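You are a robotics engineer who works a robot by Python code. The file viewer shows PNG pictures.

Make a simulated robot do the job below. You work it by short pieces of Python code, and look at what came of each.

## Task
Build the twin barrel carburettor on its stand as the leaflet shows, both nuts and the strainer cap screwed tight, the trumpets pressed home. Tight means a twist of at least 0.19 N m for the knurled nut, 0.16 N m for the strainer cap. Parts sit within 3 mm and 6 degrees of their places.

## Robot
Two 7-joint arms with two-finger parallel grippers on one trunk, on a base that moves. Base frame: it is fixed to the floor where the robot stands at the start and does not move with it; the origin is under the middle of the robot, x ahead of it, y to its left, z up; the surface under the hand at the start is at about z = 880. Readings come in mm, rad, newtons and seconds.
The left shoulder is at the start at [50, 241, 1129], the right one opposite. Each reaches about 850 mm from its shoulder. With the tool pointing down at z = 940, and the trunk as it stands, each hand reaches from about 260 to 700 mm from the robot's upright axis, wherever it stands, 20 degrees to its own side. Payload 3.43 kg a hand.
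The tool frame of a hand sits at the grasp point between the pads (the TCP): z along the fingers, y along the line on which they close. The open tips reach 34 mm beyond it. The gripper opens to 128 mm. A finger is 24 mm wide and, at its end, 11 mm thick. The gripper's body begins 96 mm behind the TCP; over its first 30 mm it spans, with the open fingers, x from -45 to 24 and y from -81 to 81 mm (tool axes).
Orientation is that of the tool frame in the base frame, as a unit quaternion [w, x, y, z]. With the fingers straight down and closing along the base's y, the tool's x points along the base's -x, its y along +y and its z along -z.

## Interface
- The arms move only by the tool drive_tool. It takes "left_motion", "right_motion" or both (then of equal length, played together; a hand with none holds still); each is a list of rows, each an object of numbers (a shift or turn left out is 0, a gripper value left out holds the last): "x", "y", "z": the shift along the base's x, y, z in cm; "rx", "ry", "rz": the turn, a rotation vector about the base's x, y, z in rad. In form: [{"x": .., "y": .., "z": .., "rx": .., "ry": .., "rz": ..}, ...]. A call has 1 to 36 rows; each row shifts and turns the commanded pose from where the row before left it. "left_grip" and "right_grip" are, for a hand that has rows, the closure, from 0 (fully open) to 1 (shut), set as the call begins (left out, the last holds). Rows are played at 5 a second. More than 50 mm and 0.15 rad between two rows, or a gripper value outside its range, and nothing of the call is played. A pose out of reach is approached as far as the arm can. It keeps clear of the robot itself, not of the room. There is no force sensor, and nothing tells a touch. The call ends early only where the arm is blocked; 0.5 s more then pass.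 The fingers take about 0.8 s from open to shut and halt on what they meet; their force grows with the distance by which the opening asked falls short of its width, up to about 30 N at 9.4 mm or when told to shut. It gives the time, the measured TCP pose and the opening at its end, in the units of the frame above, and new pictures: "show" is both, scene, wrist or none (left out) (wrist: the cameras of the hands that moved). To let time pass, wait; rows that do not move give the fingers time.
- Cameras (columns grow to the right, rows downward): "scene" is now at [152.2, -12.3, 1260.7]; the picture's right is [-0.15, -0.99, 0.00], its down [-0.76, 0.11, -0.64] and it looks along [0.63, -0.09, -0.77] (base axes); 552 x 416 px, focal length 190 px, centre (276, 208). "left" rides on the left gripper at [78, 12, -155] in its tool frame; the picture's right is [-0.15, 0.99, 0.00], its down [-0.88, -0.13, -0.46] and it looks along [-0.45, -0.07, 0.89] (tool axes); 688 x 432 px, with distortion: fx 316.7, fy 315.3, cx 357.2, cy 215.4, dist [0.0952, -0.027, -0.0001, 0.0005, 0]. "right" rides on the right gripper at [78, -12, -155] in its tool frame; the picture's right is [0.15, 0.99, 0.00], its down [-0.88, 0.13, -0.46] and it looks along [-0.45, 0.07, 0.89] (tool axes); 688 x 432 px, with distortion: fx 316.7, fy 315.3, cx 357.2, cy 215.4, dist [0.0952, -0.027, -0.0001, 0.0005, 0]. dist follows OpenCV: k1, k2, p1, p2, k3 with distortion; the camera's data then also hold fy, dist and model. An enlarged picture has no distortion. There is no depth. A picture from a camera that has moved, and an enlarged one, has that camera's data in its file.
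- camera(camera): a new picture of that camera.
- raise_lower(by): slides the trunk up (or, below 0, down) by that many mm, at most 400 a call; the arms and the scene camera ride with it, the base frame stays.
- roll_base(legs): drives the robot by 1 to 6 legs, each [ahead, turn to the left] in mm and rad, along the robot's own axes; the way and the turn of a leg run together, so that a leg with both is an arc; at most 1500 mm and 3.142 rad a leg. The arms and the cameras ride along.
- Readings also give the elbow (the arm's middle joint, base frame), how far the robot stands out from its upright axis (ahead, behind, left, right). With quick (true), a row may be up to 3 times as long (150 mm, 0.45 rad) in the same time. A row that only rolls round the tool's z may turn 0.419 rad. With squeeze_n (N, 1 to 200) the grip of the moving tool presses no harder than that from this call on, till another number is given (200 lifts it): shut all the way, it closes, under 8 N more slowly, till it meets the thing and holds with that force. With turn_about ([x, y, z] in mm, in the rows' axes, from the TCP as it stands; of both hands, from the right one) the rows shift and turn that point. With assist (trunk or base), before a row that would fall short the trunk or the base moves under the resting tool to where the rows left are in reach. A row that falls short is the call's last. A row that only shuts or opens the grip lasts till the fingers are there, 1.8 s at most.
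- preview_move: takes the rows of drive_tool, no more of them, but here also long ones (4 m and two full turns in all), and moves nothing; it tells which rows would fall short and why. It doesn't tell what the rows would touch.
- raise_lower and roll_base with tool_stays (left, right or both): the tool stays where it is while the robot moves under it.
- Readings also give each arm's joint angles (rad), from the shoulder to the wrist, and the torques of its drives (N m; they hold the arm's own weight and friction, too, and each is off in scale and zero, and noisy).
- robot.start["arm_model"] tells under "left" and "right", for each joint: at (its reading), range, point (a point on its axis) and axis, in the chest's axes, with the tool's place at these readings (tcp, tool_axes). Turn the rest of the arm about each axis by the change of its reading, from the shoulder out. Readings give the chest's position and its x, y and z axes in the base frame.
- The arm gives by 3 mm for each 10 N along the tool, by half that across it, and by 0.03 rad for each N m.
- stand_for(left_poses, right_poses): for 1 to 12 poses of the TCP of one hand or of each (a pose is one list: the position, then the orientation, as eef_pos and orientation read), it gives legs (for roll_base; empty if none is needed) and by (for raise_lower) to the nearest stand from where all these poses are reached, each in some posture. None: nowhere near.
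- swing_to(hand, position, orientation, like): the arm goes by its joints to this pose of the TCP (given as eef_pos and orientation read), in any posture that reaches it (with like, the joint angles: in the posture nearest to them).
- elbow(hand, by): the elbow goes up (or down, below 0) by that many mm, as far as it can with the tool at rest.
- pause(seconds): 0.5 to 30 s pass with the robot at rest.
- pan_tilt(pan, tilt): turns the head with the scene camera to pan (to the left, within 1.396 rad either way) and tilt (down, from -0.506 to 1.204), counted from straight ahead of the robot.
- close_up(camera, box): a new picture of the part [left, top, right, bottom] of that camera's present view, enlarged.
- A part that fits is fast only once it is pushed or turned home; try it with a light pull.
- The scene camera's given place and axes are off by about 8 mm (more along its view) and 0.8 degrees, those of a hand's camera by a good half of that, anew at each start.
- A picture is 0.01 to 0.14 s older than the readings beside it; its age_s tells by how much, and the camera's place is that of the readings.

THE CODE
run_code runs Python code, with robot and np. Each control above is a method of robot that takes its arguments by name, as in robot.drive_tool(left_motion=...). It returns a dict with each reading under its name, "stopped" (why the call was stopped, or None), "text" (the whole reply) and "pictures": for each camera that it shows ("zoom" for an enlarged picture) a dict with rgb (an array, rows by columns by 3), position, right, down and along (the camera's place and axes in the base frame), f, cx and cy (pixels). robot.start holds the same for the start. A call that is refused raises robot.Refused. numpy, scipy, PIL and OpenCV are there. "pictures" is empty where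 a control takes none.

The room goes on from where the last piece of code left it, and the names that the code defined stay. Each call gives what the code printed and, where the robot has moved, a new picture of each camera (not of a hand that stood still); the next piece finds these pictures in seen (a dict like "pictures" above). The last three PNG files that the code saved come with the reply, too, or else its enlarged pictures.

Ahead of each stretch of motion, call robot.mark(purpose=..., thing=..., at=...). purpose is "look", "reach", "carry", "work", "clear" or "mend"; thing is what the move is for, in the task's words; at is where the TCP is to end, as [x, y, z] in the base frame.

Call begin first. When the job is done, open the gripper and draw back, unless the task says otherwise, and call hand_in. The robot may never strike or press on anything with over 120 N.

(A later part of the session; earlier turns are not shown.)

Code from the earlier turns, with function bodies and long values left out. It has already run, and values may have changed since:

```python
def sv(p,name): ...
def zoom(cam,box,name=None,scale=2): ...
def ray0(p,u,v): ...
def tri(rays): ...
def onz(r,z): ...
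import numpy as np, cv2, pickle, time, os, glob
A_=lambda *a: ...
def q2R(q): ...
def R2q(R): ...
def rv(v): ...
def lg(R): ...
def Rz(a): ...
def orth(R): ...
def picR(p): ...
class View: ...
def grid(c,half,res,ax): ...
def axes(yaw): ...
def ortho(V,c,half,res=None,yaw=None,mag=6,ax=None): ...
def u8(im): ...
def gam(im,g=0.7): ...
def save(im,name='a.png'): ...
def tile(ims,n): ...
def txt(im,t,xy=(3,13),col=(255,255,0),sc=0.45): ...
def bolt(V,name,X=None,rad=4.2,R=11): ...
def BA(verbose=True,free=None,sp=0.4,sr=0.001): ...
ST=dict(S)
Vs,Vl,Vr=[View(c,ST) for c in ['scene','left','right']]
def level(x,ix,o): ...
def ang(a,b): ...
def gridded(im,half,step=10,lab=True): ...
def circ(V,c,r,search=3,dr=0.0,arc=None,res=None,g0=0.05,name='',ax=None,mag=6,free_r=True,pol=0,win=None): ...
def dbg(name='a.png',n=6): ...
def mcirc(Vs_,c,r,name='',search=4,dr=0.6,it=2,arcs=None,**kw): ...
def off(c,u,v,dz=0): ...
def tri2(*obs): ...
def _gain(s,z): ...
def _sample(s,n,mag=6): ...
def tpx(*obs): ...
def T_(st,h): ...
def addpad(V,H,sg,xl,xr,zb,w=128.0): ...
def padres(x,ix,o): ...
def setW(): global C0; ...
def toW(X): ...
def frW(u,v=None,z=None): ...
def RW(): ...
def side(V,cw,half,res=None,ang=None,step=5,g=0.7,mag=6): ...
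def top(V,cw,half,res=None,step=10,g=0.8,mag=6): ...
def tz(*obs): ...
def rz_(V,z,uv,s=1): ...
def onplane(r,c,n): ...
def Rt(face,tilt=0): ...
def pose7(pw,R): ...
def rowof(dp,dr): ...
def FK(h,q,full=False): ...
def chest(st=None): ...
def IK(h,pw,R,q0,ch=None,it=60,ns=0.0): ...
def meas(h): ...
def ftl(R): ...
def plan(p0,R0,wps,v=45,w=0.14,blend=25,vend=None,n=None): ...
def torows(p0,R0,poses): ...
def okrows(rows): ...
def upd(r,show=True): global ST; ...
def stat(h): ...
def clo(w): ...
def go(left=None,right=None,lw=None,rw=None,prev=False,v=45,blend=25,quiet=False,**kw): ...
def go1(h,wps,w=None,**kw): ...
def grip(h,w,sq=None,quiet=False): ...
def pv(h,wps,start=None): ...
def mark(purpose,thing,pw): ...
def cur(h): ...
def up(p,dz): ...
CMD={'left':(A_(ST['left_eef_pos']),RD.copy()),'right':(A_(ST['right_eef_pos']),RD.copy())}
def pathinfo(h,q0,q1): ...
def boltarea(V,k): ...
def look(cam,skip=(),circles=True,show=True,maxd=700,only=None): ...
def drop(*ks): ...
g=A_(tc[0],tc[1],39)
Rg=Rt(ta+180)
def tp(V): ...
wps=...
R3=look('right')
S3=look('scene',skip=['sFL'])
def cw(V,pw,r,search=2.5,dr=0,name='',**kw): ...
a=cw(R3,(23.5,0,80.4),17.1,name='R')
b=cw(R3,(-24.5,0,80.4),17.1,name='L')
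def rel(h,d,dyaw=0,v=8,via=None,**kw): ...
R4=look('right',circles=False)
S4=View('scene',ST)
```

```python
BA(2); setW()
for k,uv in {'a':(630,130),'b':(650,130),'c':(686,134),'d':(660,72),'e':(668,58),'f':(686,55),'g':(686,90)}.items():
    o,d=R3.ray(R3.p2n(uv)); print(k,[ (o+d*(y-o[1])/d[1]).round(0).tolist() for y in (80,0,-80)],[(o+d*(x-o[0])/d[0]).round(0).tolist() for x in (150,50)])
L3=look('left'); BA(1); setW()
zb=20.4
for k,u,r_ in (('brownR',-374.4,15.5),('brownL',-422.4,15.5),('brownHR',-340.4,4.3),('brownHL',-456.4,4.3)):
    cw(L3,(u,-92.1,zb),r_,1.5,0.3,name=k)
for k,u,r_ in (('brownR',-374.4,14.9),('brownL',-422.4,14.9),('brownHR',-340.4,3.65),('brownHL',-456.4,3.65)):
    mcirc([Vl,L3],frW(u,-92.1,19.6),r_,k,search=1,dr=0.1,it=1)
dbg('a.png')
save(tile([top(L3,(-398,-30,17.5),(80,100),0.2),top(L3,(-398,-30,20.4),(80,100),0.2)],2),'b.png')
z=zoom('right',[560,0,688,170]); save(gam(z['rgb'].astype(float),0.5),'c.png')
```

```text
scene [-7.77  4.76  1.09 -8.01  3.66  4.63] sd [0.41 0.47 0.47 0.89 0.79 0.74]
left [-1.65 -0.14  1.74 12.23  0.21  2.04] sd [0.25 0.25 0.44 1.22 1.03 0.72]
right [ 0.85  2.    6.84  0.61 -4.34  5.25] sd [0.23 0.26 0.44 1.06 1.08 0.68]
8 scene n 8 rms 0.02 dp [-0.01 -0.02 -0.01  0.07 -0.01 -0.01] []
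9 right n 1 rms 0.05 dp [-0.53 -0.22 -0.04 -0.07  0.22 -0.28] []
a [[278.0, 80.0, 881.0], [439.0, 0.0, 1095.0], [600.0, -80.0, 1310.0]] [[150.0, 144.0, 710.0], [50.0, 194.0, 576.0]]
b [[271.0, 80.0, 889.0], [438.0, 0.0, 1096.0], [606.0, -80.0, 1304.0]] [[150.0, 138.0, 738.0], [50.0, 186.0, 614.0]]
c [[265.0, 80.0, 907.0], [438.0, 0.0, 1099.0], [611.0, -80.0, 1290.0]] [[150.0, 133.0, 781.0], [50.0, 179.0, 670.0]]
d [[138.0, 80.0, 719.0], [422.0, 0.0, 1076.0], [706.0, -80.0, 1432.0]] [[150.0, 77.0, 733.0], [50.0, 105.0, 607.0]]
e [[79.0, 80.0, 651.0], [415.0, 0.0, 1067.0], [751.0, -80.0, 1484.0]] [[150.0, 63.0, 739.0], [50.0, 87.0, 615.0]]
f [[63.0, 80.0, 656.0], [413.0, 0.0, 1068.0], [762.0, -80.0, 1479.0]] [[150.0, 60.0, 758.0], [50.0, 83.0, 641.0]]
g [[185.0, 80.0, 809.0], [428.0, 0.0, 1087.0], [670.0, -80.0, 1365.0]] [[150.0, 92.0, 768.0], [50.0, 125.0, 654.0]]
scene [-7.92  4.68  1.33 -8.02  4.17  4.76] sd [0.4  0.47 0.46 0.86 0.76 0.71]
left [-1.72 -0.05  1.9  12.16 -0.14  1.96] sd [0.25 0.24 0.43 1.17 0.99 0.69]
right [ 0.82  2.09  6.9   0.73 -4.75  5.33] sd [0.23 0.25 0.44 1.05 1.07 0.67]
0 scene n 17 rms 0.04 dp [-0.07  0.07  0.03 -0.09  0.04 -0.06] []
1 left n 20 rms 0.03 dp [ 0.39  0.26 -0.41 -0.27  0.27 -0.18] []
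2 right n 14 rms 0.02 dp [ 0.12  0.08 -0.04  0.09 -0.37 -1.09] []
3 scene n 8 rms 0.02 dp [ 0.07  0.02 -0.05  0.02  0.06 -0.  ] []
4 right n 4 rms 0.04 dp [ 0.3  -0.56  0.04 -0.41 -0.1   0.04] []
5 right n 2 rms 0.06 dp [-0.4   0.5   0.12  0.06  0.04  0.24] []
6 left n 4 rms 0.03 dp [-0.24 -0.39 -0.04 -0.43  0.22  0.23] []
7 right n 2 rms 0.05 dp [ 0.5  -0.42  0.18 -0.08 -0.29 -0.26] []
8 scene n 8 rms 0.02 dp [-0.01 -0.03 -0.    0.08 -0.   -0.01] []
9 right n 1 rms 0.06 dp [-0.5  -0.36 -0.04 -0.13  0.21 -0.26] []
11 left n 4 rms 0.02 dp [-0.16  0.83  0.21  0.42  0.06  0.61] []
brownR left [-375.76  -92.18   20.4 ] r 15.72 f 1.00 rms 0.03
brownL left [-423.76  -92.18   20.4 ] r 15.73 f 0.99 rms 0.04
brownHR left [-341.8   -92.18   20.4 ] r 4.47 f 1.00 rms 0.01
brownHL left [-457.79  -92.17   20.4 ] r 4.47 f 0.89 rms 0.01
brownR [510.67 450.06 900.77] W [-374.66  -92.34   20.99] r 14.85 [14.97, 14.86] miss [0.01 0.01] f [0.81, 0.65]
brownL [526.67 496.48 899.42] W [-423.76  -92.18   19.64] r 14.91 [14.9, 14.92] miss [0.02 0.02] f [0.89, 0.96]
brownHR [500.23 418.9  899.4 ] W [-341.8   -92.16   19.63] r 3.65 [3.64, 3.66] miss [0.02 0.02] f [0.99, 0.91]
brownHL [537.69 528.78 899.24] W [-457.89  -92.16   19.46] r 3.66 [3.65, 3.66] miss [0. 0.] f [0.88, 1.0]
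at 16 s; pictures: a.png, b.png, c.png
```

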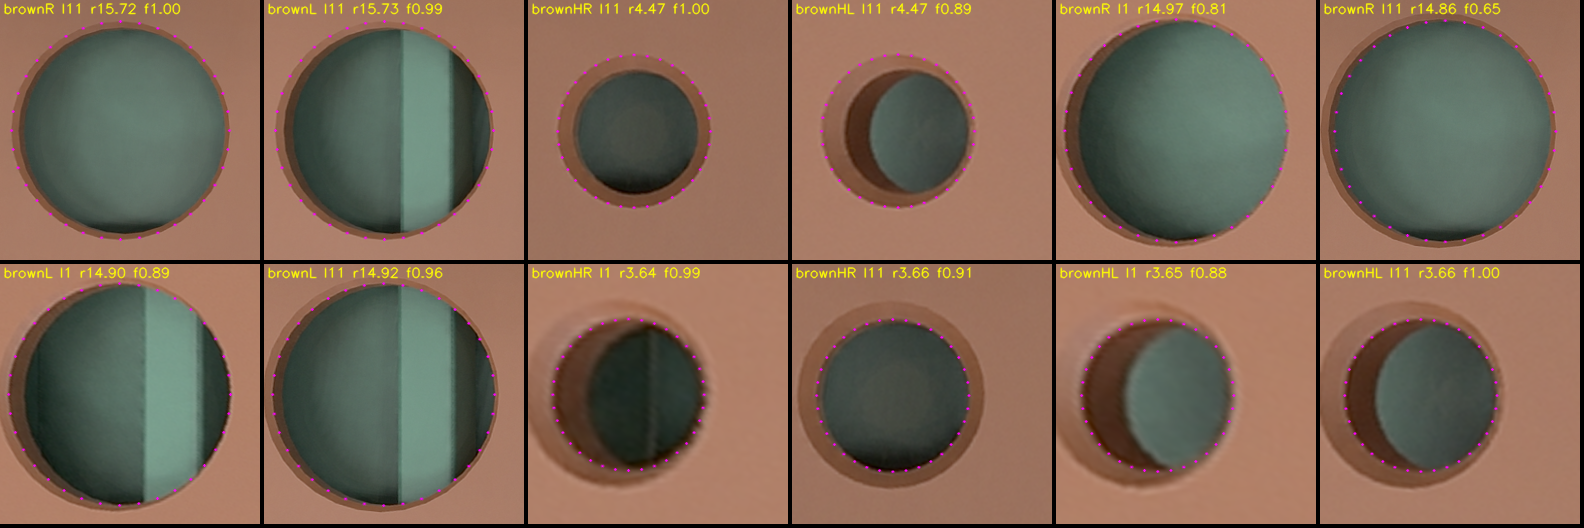

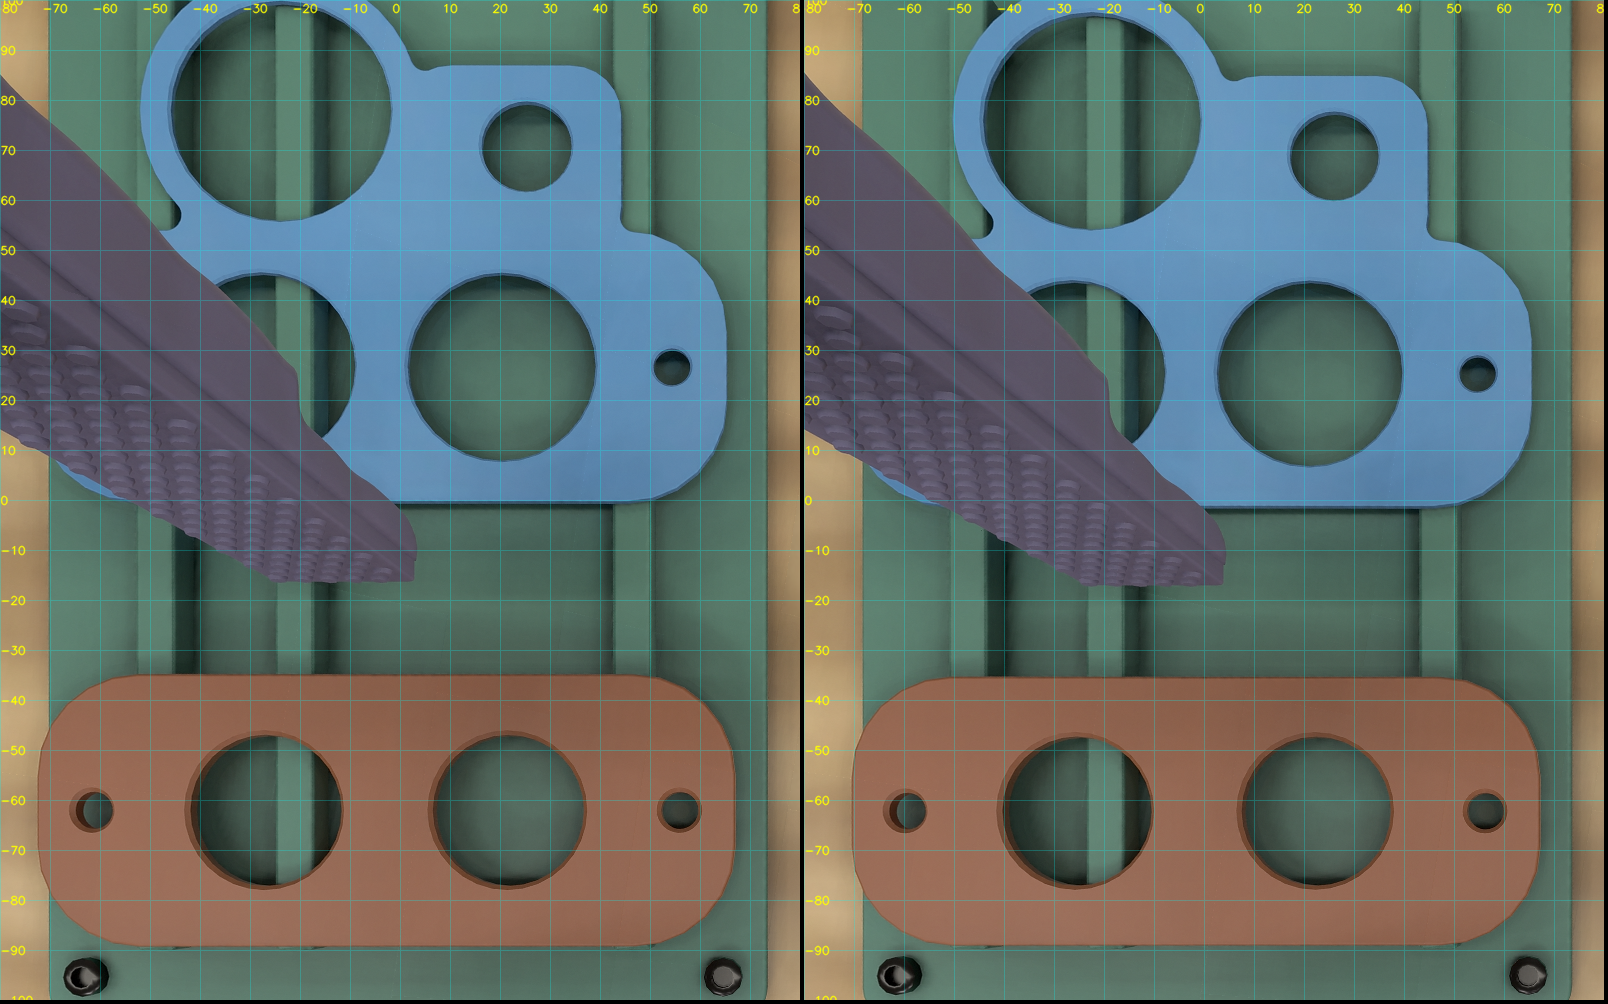

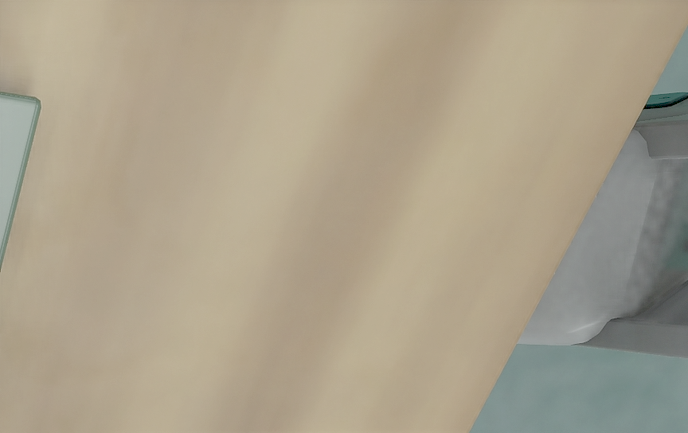

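```python
def standof(r):
    if r['legs'] is None: return None
    x,y,h=0,0,0
    for a,t in r['legs']:
        x+=a*np.cos(h+t/2); y+=a*np.sin(h+t/2); h+=t
    return (round(x),round(y),round(np.degrees(h)),r['by'],round(-195-toW(A_(x,y,0))[1]))
t0=time.time()
for h,pts in (('right',[(450,250),(450,300),(450,350),(517,380),(517,417),(300,100),(600,300)]),('left',[(-146,183),(-146,250),(-200,300),(-300,200),(-300,330)])):
    for u,v in pts:
        r=robot.stand_for(**{h+'_poses':[pose7((u,v,60),Rt(90 if h=='left' else 263))]}); print(h,u,v,standof(r),round(time.time()-t0))
for v in (130,160,190,220,250,280):
    r=robot.stand_for(left_poses=[pose7((-146,v,60),Rt(110))],right_poses=[pose7((460,v+40,60),Rt(263))]); print('both',v,standof(r),round(time.time()-t0))
```

```text
right 450 250 (0, -75, 15, 0.0, 211) 0
right 450 300 (0, -75, 60, 0.0, 211) 1
right 450 350 (0, -150, 60, -100.0, 187) 1
right 517 380 (0, -150, 60, -100.0, 187) 2
right 517 417 None 2
right 300 100 (0, 0, 0, 0.0, 235) 2
right 600 300 (-75, -225, 30, 0.0, 234) 3
left -146 183 (75, 75, -30, 0.0, 189) 3
left -146 250 (75, 150, -60, 0.0, 213) 4
left -200 300 (75, 150, -60, 0.0, 213) 4
left -300 200 (150, 225, -30, 100.0, 166) 5
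left -300 330 (150, 375, -90, 0.0, 214) 5
both 130 (75, 0, -15, 0.0, 164) 5
both 160 (75, -75, -15, 100.0, 140) 6
both 190 (75, -75, -15, 100.0, 140) 6
both 220 (75, -75, -15, 100.0, 140) 6
both 250 (75, -75, -15, 100.0, 140) 7
both 280 None 7
at 16 s; pictures: scene
```

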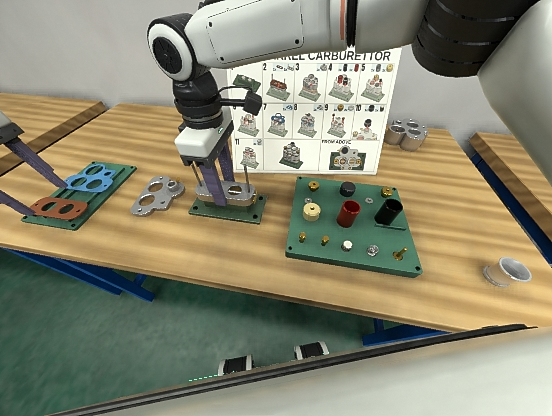

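```python
mark('clear','throttle body',(470,120,150))
grip('right',78)
p,R=cur('right')
go(right=[(A_(p[0],p[1],188),R,35),(A_(300,30,180),Rt(230)),(A_(470,120,150),Rt(263))],blend=35,rw=78)
mark('reach','brown gasket',(-399.8,-92.2,49.3))
go(left=[(A_(-399.6,-92.0,68),Rt(180),12),(A_(-399.6,-92.0,49.6),Rt(180),8)],lw=68,blend=5)
L4=look('left'); S5=look('scene',skip=['sFL']); BA(2); setW(); print(tp(L4)[0],ftl(tp(L4)[1]))
cw(L4,(-341.8,-92.2,20.4),4.47,1.5);cw(L4,(-457.8,-92.2,20.4),4.47,1.5)
for u in (24,-24): cw(S5,(u,0,62.2),17.1)
for u in (58,-58): cw(S5,(u,0,138),1.5,2,0.2)
dbg('a.png'); save(tile(L4.ims+S5.ims,10),'b.png')
save(tile([side(S5,(58,0,125),(15,20),0.08),side(S5,(-58,0,125),(15,20),0.08),side(S5,(-400,-119,20),(30,20),0.08,0)],3),'c.png')
```

```text
t16.4 right W [ 1.5 -0.4 78.6] ftl [180.44   0.09  -0.07] w 77.7 m-c [1.  0.  0.2] [1.2 1.6 4.8] q [ 2.   -0.1  -2.    1.18  2.16 -1.35 -0.13] tq [14.19, 2.01, 5.34, -3.22, -0.11, 0.0, -0.04]
t20.2 right W [470.7 119.  150.8] ftl [-96.83   0.05  -0.22] w 77.7 m-c [ 0.7 -1.   0.8] [-0.4  4.   3. ] q [ 2.18  1.19 -1.92  1.63  1.8  -1.77 -2.27] tq [10.45, -6.39, 6.88, -1.31, -0.18, 0.03, -0.01]
t21.5 left W [-400.4  -93.1   48.7] ftl [180.12   0.25  -0.04] w 67.5 m-c [-0.8 -1.1 -0.9] [0.7 4.4 2. ] q [ 1.99  1.   -2.15  1.22 -1.29  1.45 -1.77] tq [8.59, -4.62, 6.53, -0.62, 0.02, -0.11, 0.06]
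scene [-7.74  4.78  1.23 -8.18  3.84  4.3 ] sd [0.37 0.45 0.44 0.8  0.69 0.64]
left [-1.7  -0.15  1.82 12.29  0.24  1.63] sd [0.24 0.23 0.43 1.13 0.95 0.67]
right [ 0.78  2.05  6.86  1.01 -4.49  5.08] sd [0.23 0.25 0.44 1.03 1.06 0.67]
12 left n 4 rms 0.06 dp [ 0.99 -0.46  0.51  0.04 -0.5   0.25] []
13 scene n 8 rms 0.02 dp [-0.04 -0.03  0.02  0.07  0.02 -0.02] []
[-400.39  -91.57   49.37] [179.95   0.2   -0.05]
 left [-342.    -92.29   20.4 ] r 4.47 f 1.00 rms 0.01
 left [-457.9   -92.23   20.4 ] r 4.47 f 0.82 rms 0.01
 scene [24.48  0.51 62.2 ] r 17.06 f 0.82 rms 0.08
 scene [-23.57   0.25  62.2 ] r 17.09 f 0.77 rms 0.09
 scene [ 58.95  -0.71 138.  ] r 1.38 f 0.87 rms 0.10
 scene [-57.06  -1.29 138.  ] r 1.39 f 0.77 rms 0.08
at 22 s; pictures: scene, right, left, a.png, b.png
```

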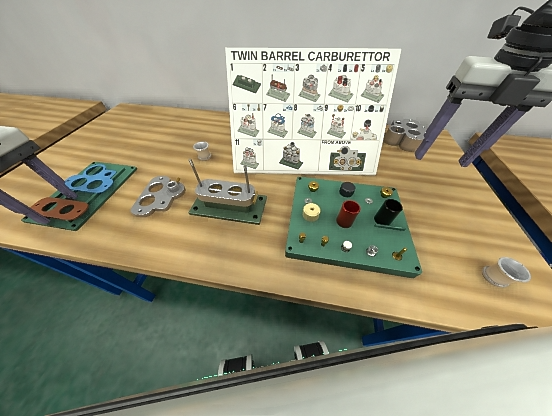

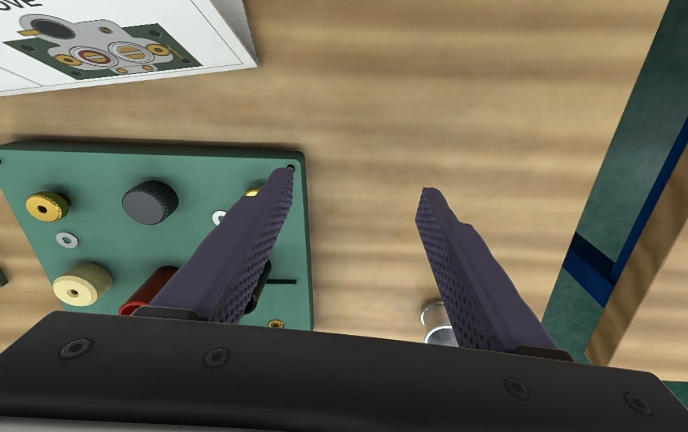

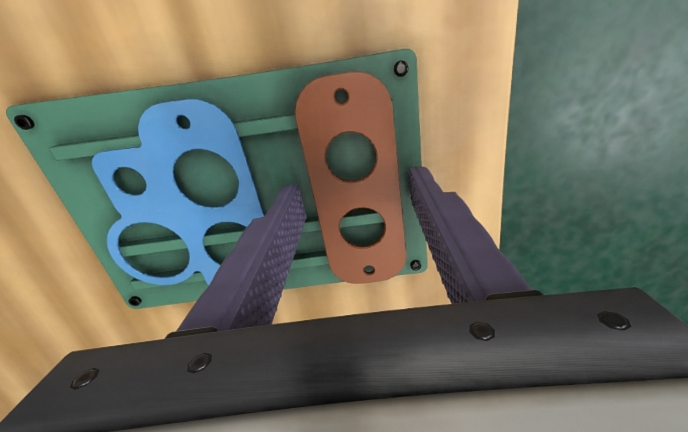

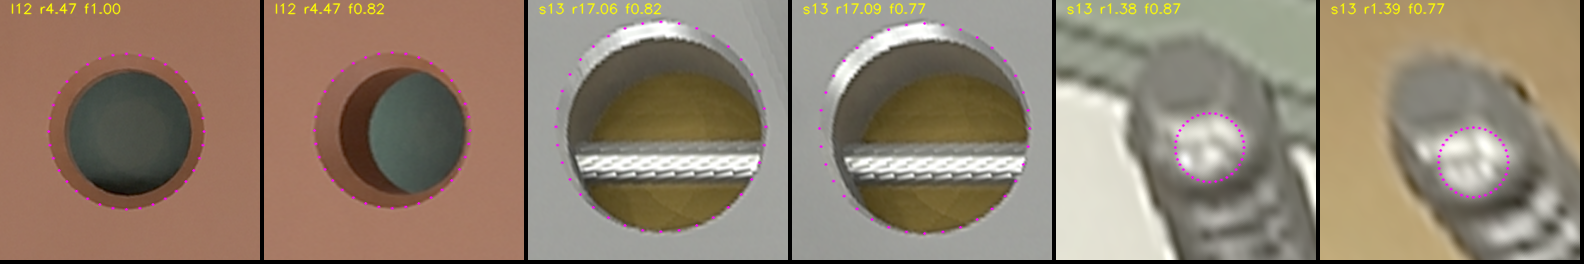

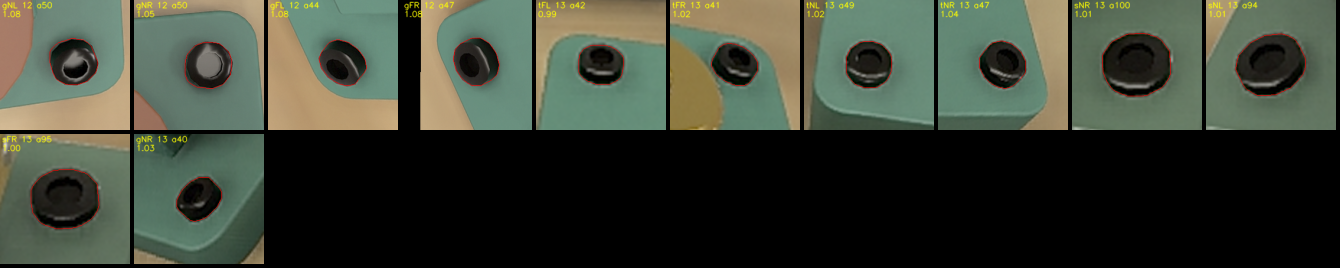

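```python
BA.__defaults__=(True,None,0.6,0.001)
grip('left',0,sq=20)
p,R=cur('left')
mark('carry','brown gasket',(0,0,97))
go(left=[(up(p,50),R,25),(A_(-130,-20,200),Rt(180)),(A_(0.3,0.3,200),Rt(180.3),35),(A_(0.3,0.3,180),Rt(180.3),12)],blend=30)
L5=look('left'); S6=look('scene',skip=['sFL']); BA(2); setW(); print(tp(L5)[0],ftl(tp(L5)[1]))
zt=tp(L5)[0][2]-49.37+20.4; print(zt)
for u in (58,-58):
    mcirc([L5,S6],frW(u,0,zt),4.47,'h',search=2,dr=0,it=1); cw(L5,(u,0,zt),4.47,2)
dbg('a.png'); save(tile(L5.ims+S6.ims,10),'b.png')
save(tile([top(V,(u,0,138.5),8,0.04,2) for V in (L5,S6) for u in (-58,58)],4),'c.png')
```

```text
t23.0 left W [-399.3  -92.2   49.4] ftl [179.99   0.25  -0.04] w 53.2 m-c [ 0.4 -0.6 -0.4] [0.7 4.4 0.4] q [ 1.99  1.   -2.14  1.22 -1.29  1.45 -1.76] tq [7.99, -4.61, 6.5, -0.66, 0.04, -0.11, -0.02]
t26.5 left W [  0.3   0.3 179.6] ftl [180.08   0.     0.  ] w 53.2 m-c [ 0.   0.  -0.4] [ 0.   0.  -3.8] q [ 2.18  0.29 -1.92  1.41 -0.98  1.53 -0.89] tq [9.23, 1.35, 5.63, -1.89, -0.01, -0.18, 0.01]
scene [-7.72  4.83  1.22 -8.07  3.81  4.33] sd [0.46 0.51 0.52 0.78 0.72 0.65]
left [-1.67 -0.15  1.8  12.2   0.22  1.45] sd [0.23 0.24 0.44 1.09 0.97 0.68]
right [ 0.81  2.08  6.9   0.75 -4.65  4.99] sd [0.24 0.27 0.45 1.09 1.14 0.7 ]
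14 left n 3 rms 0.07 dp [ 0.18 -0.26  0.17  0.07 -0.2   0.48] []
15 scene n 8 rms 0.02 dp [-0.03 -0.11  0.01  0.14 -0.09  0.02] []
[  0.5    0.62 179.7 ] [179.98  -0.06   0.02]
150.72618751039332
h [ 458.43    9.56 1030.9 ] W [ 59.12   0.56 151.23] r 4.47 [4.48, 4.49] miss [0.01 0.01] f [1.0, 0.79]
 left [ 59.07   0.59 150.73] r 4.48 f 1.00 rms 0.01
h [ 495.77  119.33 1030.39] W [-56.83   0.54 150.72] r 4.47 [4.46, 4.48] miss [0.07 0.07] f [0.74, 0.83]
 left [-56.73   0.55 150.73] r 4.46 f 0.74 rms 0.01
at 26 s; pictures: scene, left, a.png, b.png, c.png
```

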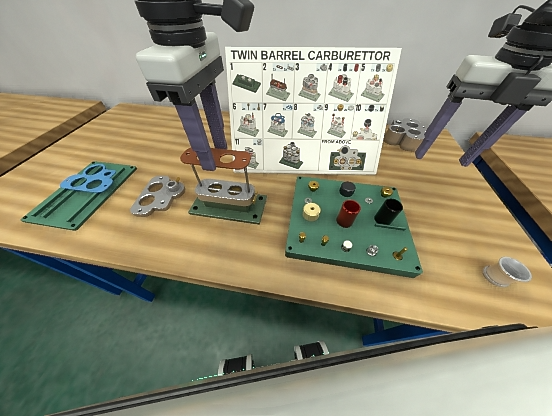

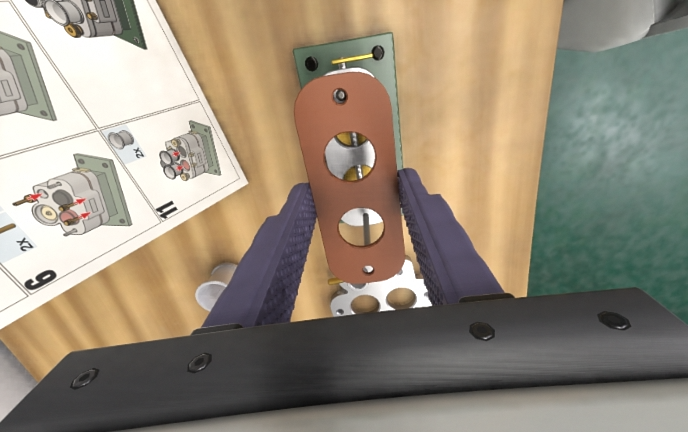

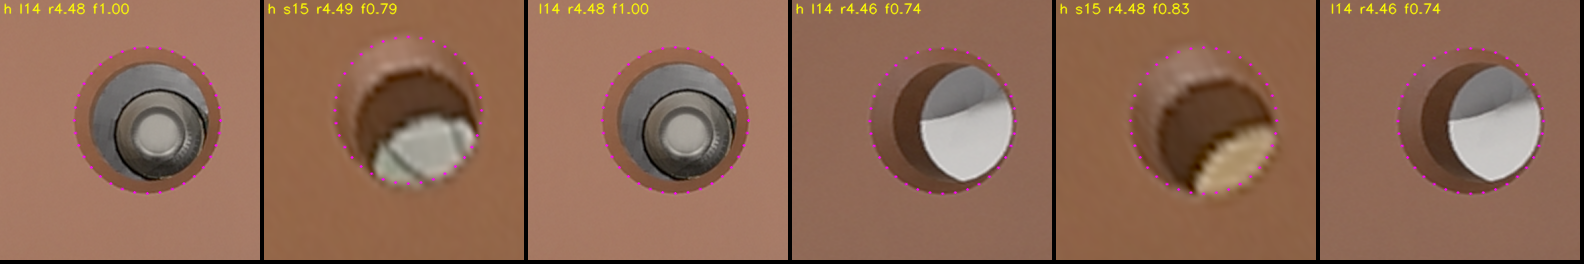

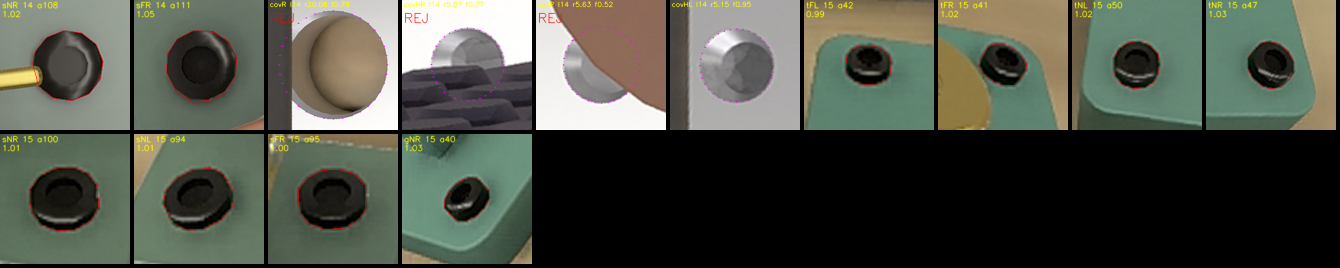

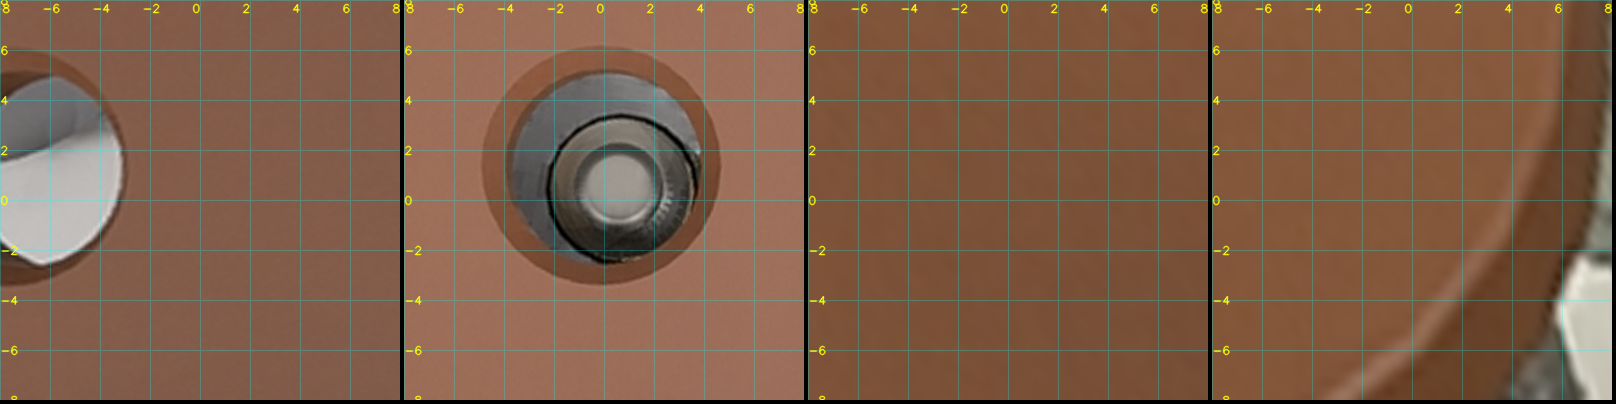

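```python
p,R=cur('left'); R=Rz(np.radians(0.2))@R
go(left=[(p+A_(-0.6,-0.1,-3),R,6),(p+A_(-0.6,-0.1,-20),R,7),(p+A_(-0.6,-0.1,-72),R,16),(p+A_(-0.6,-0.1,-82.8),R,8)],blend=0)
L6=look('left',circles=False); BA(1); setW(); print(tp(L6)[0],ftl(tp(L6)[1]))
zt=tp(L6)[0][2]-179.7+151
for u in (24,-24): cw(L6,(u,0,zt),15.72,2)
dbg('a.png'); zoom('scene',[180,160,272,229],'c.png')
```

```text
t28.5 left W [-0.1 -0.1 95.9] ftl [180.66   0.     0.  ] w 53.2 m-c [ 0.2 -0.3 -1.2] [0.  0.  2.7] q [ 2.07  0.3  -2.    1.52 -1.07  1.36 -0.82] tq [9.57, 0.97, 6.38, -1.26, 0.0, -0.12, 0.14]
scene [-7.71  4.86  1.21 -8.08  3.81  4.33] sd [0.46 0.51 0.52 0.78 0.72 0.65]
left [-1.67 -0.16  1.8  12.23  0.24  1.43] sd [0.23 0.23 0.44 1.09 0.97 0.68]
right [ 0.8   2.08  6.9   0.77 -4.63  4.99] sd [0.24 0.27 0.45 1.09 1.14 0.7 ]
4 right n 4 rms 0.02 dp [ 0.34 -0.65  0.02 -0.22 -0.05  0.17] []
5 right n 2 rms 0.03 dp [-0.43  0.54  0.03  0.01  0.03  0.13] []
6 left n 4 rms 0.04 dp [-0.65 -0.15 -0.25 -0.35  0.31  0.17] []
7 right n 2 rms 0.02 dp [ 0.3  -0.4   0.14 -0.03 -0.08 -0.23] []
8 scene n 8 rms 0.01 dp [-0.    0.02 -0.03  0.02 -0.01 -0.  ] []
9 right n 1 rms 0.03 dp [-0.76 -0.33 -0.06 -0.05  0.14 -0.18] []
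11 left n 4 rms 0.02 dp [-0.57  1.11  0.01  0.22  0.18  0.46] []
12 left n 4 rms 0.04 dp [ 0.98 -0.45  0.52  0.15 -0.18  0.28] []
13 scene n 8 rms 0.02 dp [-0.04  0.02  0.    0.03  0.02 -0.02] []
14 left n 3 rms 0.07 dp [ 0.14 -0.26  0.16  0.08 -0.18  0.46] []
15 scene n 8 rms 0.02 dp [-0.03 -0.11  0.01  0.14 -0.09  0.02] []
16 left n 1 rms 0.01 dp [ 0.36 -0.01  0.06 -0.02 -0.08  0.08] []
[-0.19  0.3  95.99] [180.52   0.1    0.01]
 left [24.4   0.48 67.29] r 15.71 f 1.00 rms 0.03
 left [-23.5    0.02  67.29] r 15.70 f 0.82 rms 0.04
at 29 s; pictures: scene, left, a.png, c.png
```

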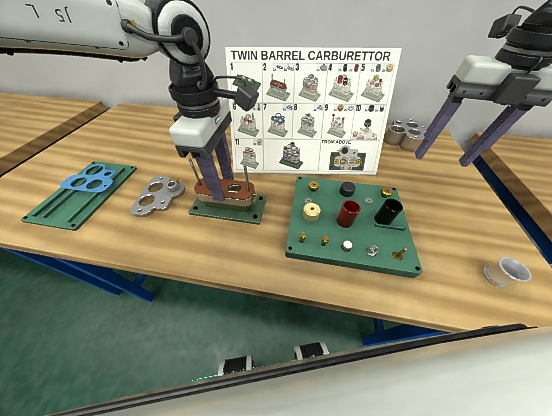

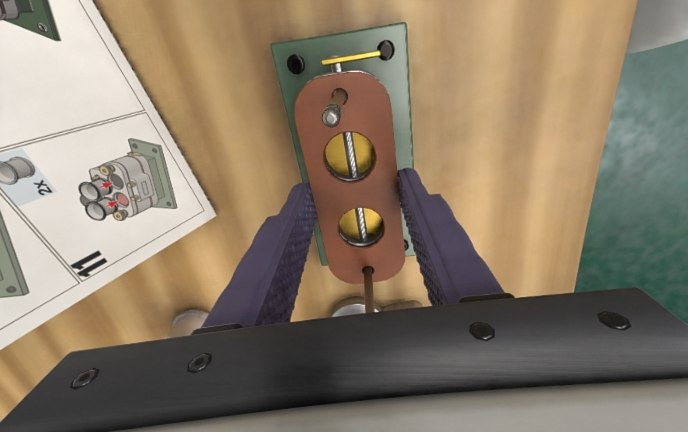

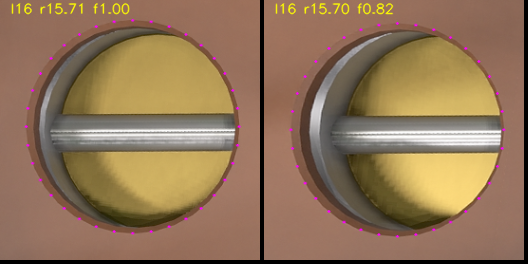

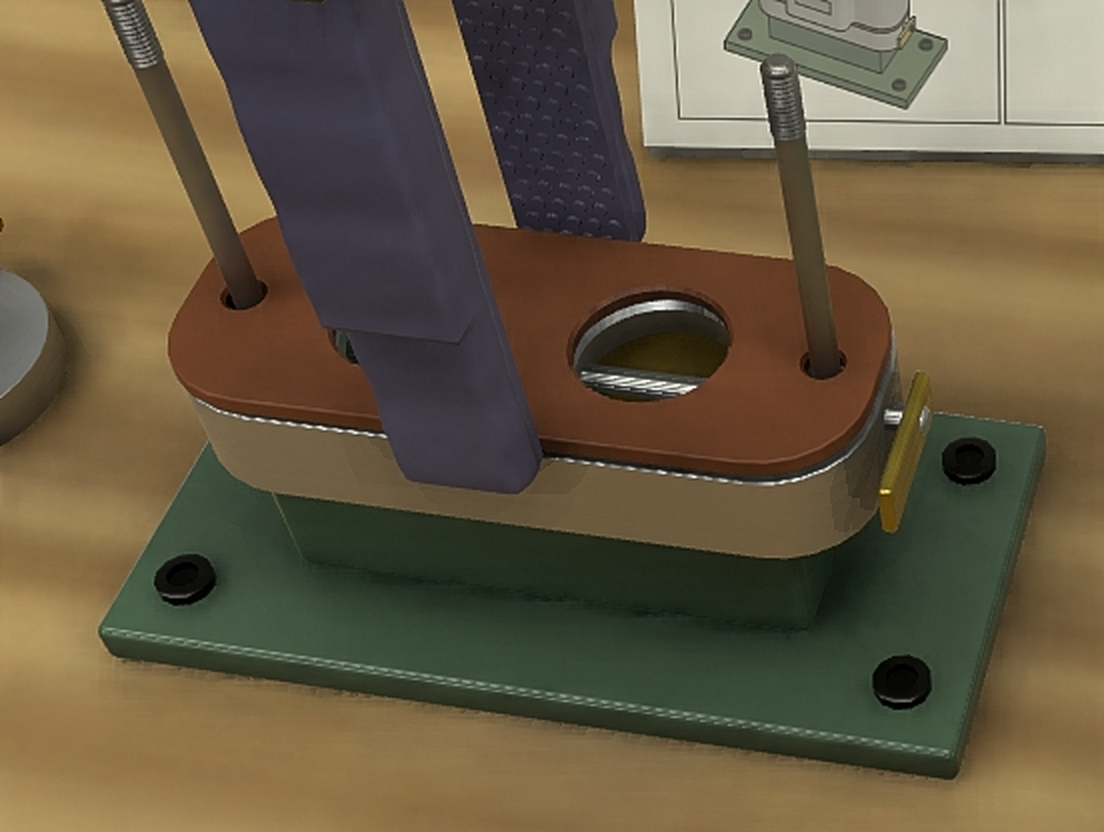

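```python
mark('clear','brown gasket',(-280,-110,200))
grip('left',72,sq=200)
ch0=A_(ST['chest position'])
r=robot.raise_lower(by=100); 
for h in CMD: CMD[h]=(CMD[h][0]+A_(0,0,100),CMD[h][1])
upd(r); print(r['text']); stat('left'); stat('right')
```

```text
t29.3 left W [-0.1 -0.  95.9] ftl [180.66   0.     0.  ] w 72.3 m-c [ 0.2 -0.3 -1.2] [0.  0.  2.7] q [ 2.07  0.3  -2.    1.52 -1.07  1.36 -0.82] tq [9.44, 0.52, 6.2, -1.59, 0.1, -0.04, 0.02]
t: 31.1
left_eef_pos: [477.6, 66.2, 1075.1]
left_orientation: [0.0, -0.587, 0.81, 0.0]
left_grip_width: 72.3
left_joint angles: [2.079, 0.298, -2.007, 1.524, -1.061, 1.353, -0.829]
left_joint torques: [9.72, 0.57, 6.58, -1.85, 0.13, 0.04, 0.03]
left_elbow: [317.9, 316.0, 1367.1]
right_eef_pos: [438.2, -418.2, 1129.6]
right_orientation: [-0.001, 0.975, -0.223, 0.0]
right_grip_width: 77.7
right_joint angles: [2.192, 1.185, -1.936, 1.627, 1.81, -1.772, -2.267]
right_joint torques: [10.56, -6.34, 7.01, -1.87, 0.02, -0.1, -0.12]
right_elbow: [164.9, -520.5, 1299.4]
trunk travel left (down, up): [-400.0, 1.0]
robot x, y, heading: [2.5, -2.0, 0.003]
stands out: [546.0, 280.0, 384.0, 585.0]
chest position: [0.8, 0.1, 1228.4]
chest axes: [[1.0, 0.0, -0.0002], [0.0, 1.0, 0.0001], [0.0002, -0.0001, 1.0]]
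head pan, tilt: [-0.148, 0.883]
t31.1 left W [ -0.7   0.5 195.4] ftl [180.66   0.     0.  ] w 72.3 m-c [-0.4  0.2 -1.7] [0.  0.  2.7] q [ 2.08  0.3  -2.01  1.52 -1.06  1.35 -0.83] tq [9.72, 0.57, 6.58, -1.85, 0.13, 0.04, 0.03]
t31.1 right W [470.6 119.3 249.9] ftl [-96.97   0.03  -0.11] w 77.7 m-c [ 0.5 -0.7 -0.2] [-0.2  2.   1.1] q [ 2.19  1.18 -1.94  1.63  1.81 -1.77 -2.27] tq [10.56, -6.34, 7.01, -1.87, 0.02, -0.1, -0.12]
at 31 s; pictures: scene, right, left
```

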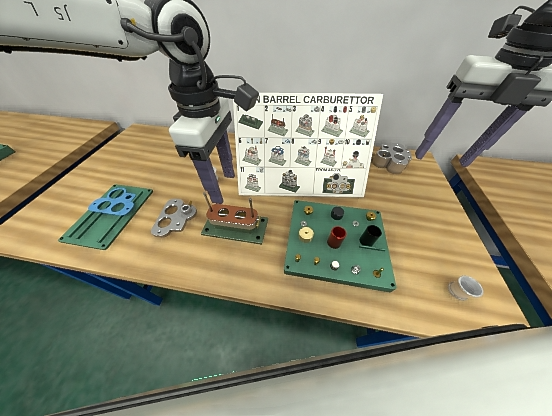

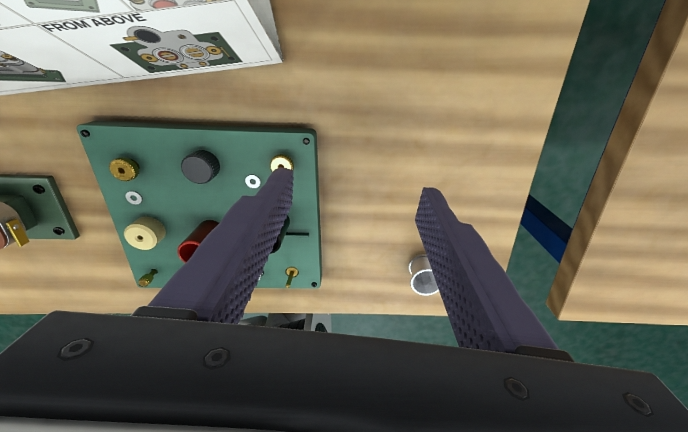

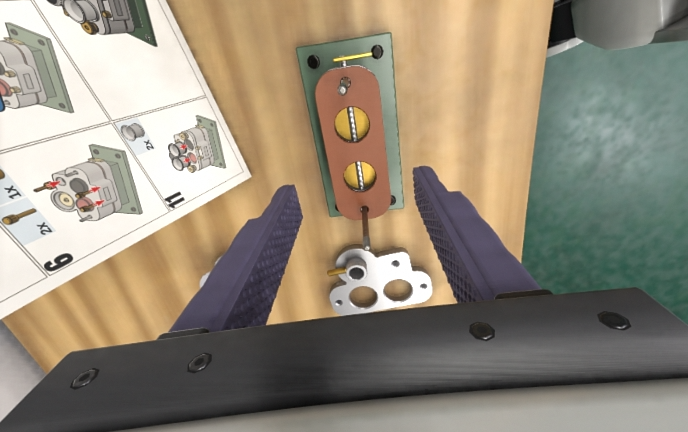

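```python
for h in CMD: CMD[h]=(CMD[h][0]-A_(0,0,0.8),CMD[h][1])
L7=look('left'); R7=look('right'); S7=look('scene'); BA(3); setW()
print(tp(L7)[0]-cur('left')[0],tp(R7)[0]-cur('right')[0])
cw(L7,(58,0,138.5),1.5,1.5,name='tipR')
for u in (24,-24): mcirc([L7,S7],frW(u,0,66.2),15.72,'h',search=1.5,dr=0,it=1)
dbg('a.png')
go(left=[(A_(-280,-130,195),Rt(160))])
pre={h:(CMD[h][0].copy(),CMD[h][1].copy()) for h in CMD}; pose0=A_(ST['robot x, y, heading'])
mark('reach','main body',(512,375,50))
r=robot.roll_base(legs=[[62,0]])
for h in CMD: CMD[h]=(CMD[h][0]+A_(62,0,0),CMD[h][1])
upd(r); print(r['text']); stat('left'); stat('right')
```

```text
scene [-7.74  4.78  1.11 -8.2   3.89  4.28] sd [0.43 0.48 0.49 0.71 0.67 0.6 ]
left [-1.68 -0.18  1.76 12.36  0.34  1.44] sd [0.22 0.22 0.43 1.01 0.9  0.64]
right [ 0.82  2.14  6.95  0.64 -4.94  5.11] sd [0.21 0.2  0.44 0.92 0.84 0.62]
17 left n 6 rms 0.04 dp [-0.19 -0.32  0.12 -0.13  0.19  0.19] []
18 right n 5 rms 0.05 dp [ 0.32  0.06 -0.51  0.06  0.12 -0.51] []
19 scene n 7 rms 0.01 dp [-0.05  0.06  0.05 -0.01  0.   -0.04] []
[-0.02  0.15 -0.83] [ 0.36 -0.43  0.11]
tipR left [ 58.86   0.22 138.5 ] r 1.55 f 0.57 rms 0.04
h [469.67  42.87 945.17] W [23.94  0.52 65.45] r 15.40 [15.72, 15.0] miss [0.03 0.03] f [1.0, 0.48]
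h [484.66  88.44 945.95] W [-24.03   0.02  66.24] r 15.66 [15.72, 15.61] miss [0.18 0.18] f [0.97, 0.72]
t33.2 left W [-279.9 -131.9  194.5] ftl [160.13  -0.21   0.1 ] w 72.3 m-c [ 0.1 -1.9 -0.5] [-2.9 -2.8  2.3] q [ 2.23  1.12 -2.15  1.75 -1.3   1.55 -1.7 ] tq [6.33, -7.18, 6.88, -0.61, 0.03, 0.0, 0.11]
t: 34.4
left_eef_pos: [504.1, 372.1, 1074.9]
left_orientation: [-0.001, -0.434, 0.901, 0.001]
left_grip_width: 72.3
left_joint angles: [2.232, 1.114, -2.154, 1.747, -1.295, 1.552, -1.696]
left_joint torques: [6.96, -6.85, 7.24, -0.55, 0.11, -0.04, 0.06]
left_elbow: [235.5, 510.9, 1311.3]
right_eef_pos: [500.0, -418.3, 1129.4]
right_orientation: [-0.001, 0.975, -0.223, 0.0]
right_grip_width: 77.7
right_joint angles: [2.192, 1.185, -1.934, 1.627, 1.81, -1.773, -2.267]
right_joint torques: [10.01, -5.99, 6.69, -1.87, -0.03, -0.04, -0.08]
right_elbow: [225.3, -520.7, 1300.8]
trunk travel left (down, up): [-399.0, 2.0]
robot x, y, heading: [62.7, -0.9, -0.0]
stands out: [536.0, 280.0, 581.0, 585.0]
chest position: [62.0, -0.3, 1228.9]
chest axes: [[1.0, 0.0, -0.0008], [0.0, 1.0, 0.0], [0.0008, 0.0, 1.0]]
head pan, tilt: [-0.148, 0.883]
t34.4 left W [-298.8  -73.   195.2] ftl [160.24  -0.05   0.15] w 72.3 m-c [ 1.2 -1.7  0.2] [-2.8  0.   4.1] q [ 2.23  1.11 -2.15  1.75 -1.3   1.55 -1.7 ] tq [6.96, -6.85, 7.24, -0.55, 0.11, -0.04, 0.06]
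t34.4 right W [450.7 177.8 249.7] ftl [-96.97   0.03  -0.11] w 77.7 m-c [ 0.7 -0.9  0.4] [-0.2  2.   1.1] q [ 2.19  1.18 -1.93  1.63  1.81 -1.77 -2.27] tq [10.01, -5.99, 6.69, -1.87, -0.03, -0.04, -0.08]
at 34 s; pictures: scene, right, left, a.png
```

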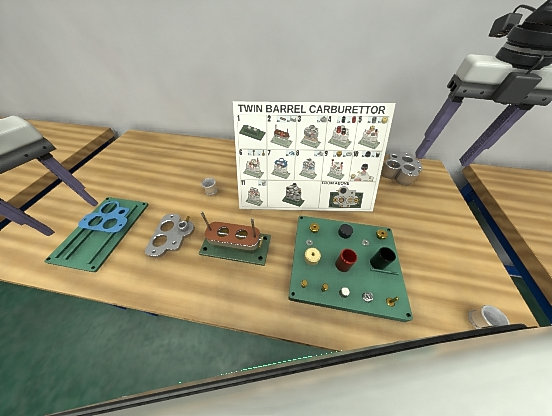

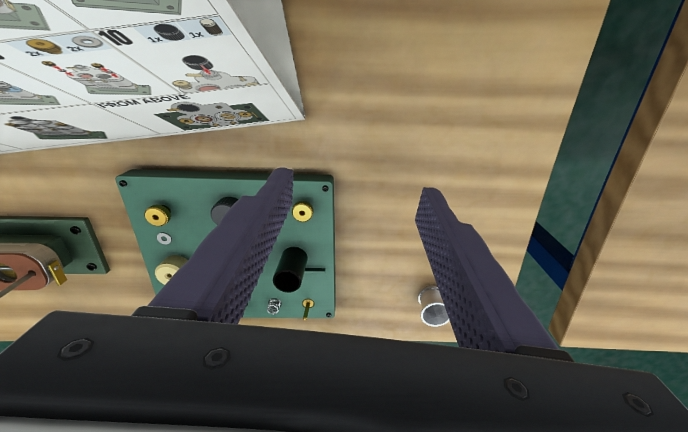

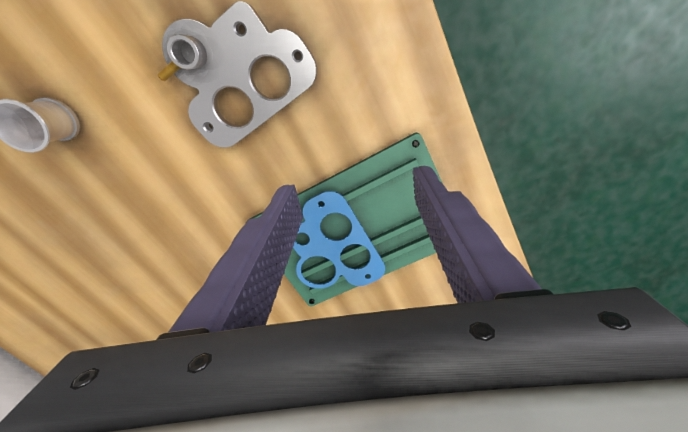

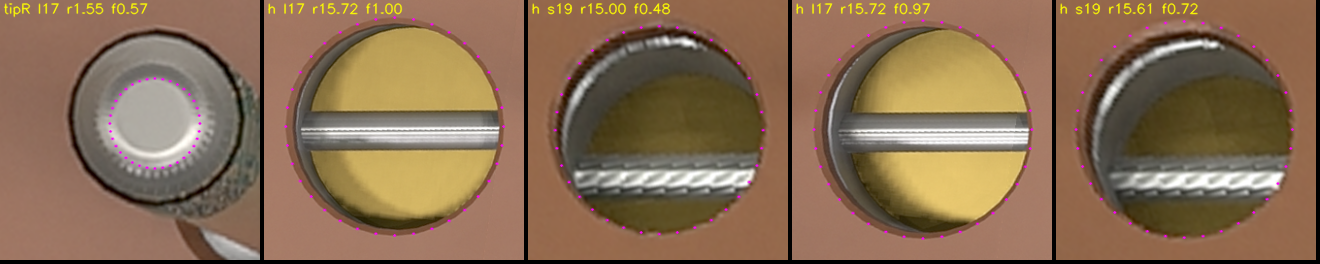

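```python
L8=look('left'); R8=look('right'); S8=look('scene'); BA(3); setW()
for V,h in ((L8,'left'),(R8,'right')): print(tp(V)[0]-cur(h)[0],RW().T@lg(tp(V)[1]@cur(h)[1].T)*1e3)
save(tile(L8.ims+R8.ims+S8.ims,12),'b.png')
bN,_=mcirc([Vs,Vl,S8],frW(522,379,47),19.7,'bN',search=2,dr=0,it=1)
bF,_=mcirc([Vs,Vl,S8],frW(528,426.5,47),19.7,'bF',search=2,dr=0,it=1)
dbg('a.png')
save(tile([top(S8,(505,400,47),(80,90),0.2),top(S8,(505,400,0),(80,90),0.2)],2),'c.png')
```

```text
scene [-7.64  4.89  1.06 -8.13  3.82  4.37] sd [0.41 0.46 0.47 0.67 0.63 0.56]
left [-1.69 -0.19  1.76 12.37  0.35  1.26] sd [0.21 0.22 0.43 0.95 0.88 0.6 ]
right [ 0.85  2.08  6.95  0.5  -4.67  5.15] sd [0.19 0.18 0.44 0.81 0.73 0.57]
20 left n 6 rms 0.03 dp [ 0.94  0.3  -0.18 -0.1  -0.15  0.33] []
21 right n 5 rms 0.05 dp [ 0.63  0.17  0.1  -0.18  0.12  0.15] []
22 scene n 8 rms 0.03 dp [ 0.02 -0.05  0.02  0.09  0.01 -0.02] []
[ 0.58 -0.87  0.  ] [-4.03 -0.45  1.78]
[ 0.33 -0.33  0.53] [0.34 1.77 3.99]
bN [ 665.64 -549.8   926.35] W [521.75 377.15  46.62] r 19.61 [19.62, 19.6, 19.56] miss [0.02 0.04 0.06] f [0.83, 0.74, 0.86]
bF [ 709.06 -570.74  926.25] W [527.57 425.    46.52] r 19.61 [19.59, 19.62, 19.55] miss [0.02 0.05 0.07] f [0.79, 0.78, 0.86]
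at 34 s; pictures: b.png, a.png, c.png
```

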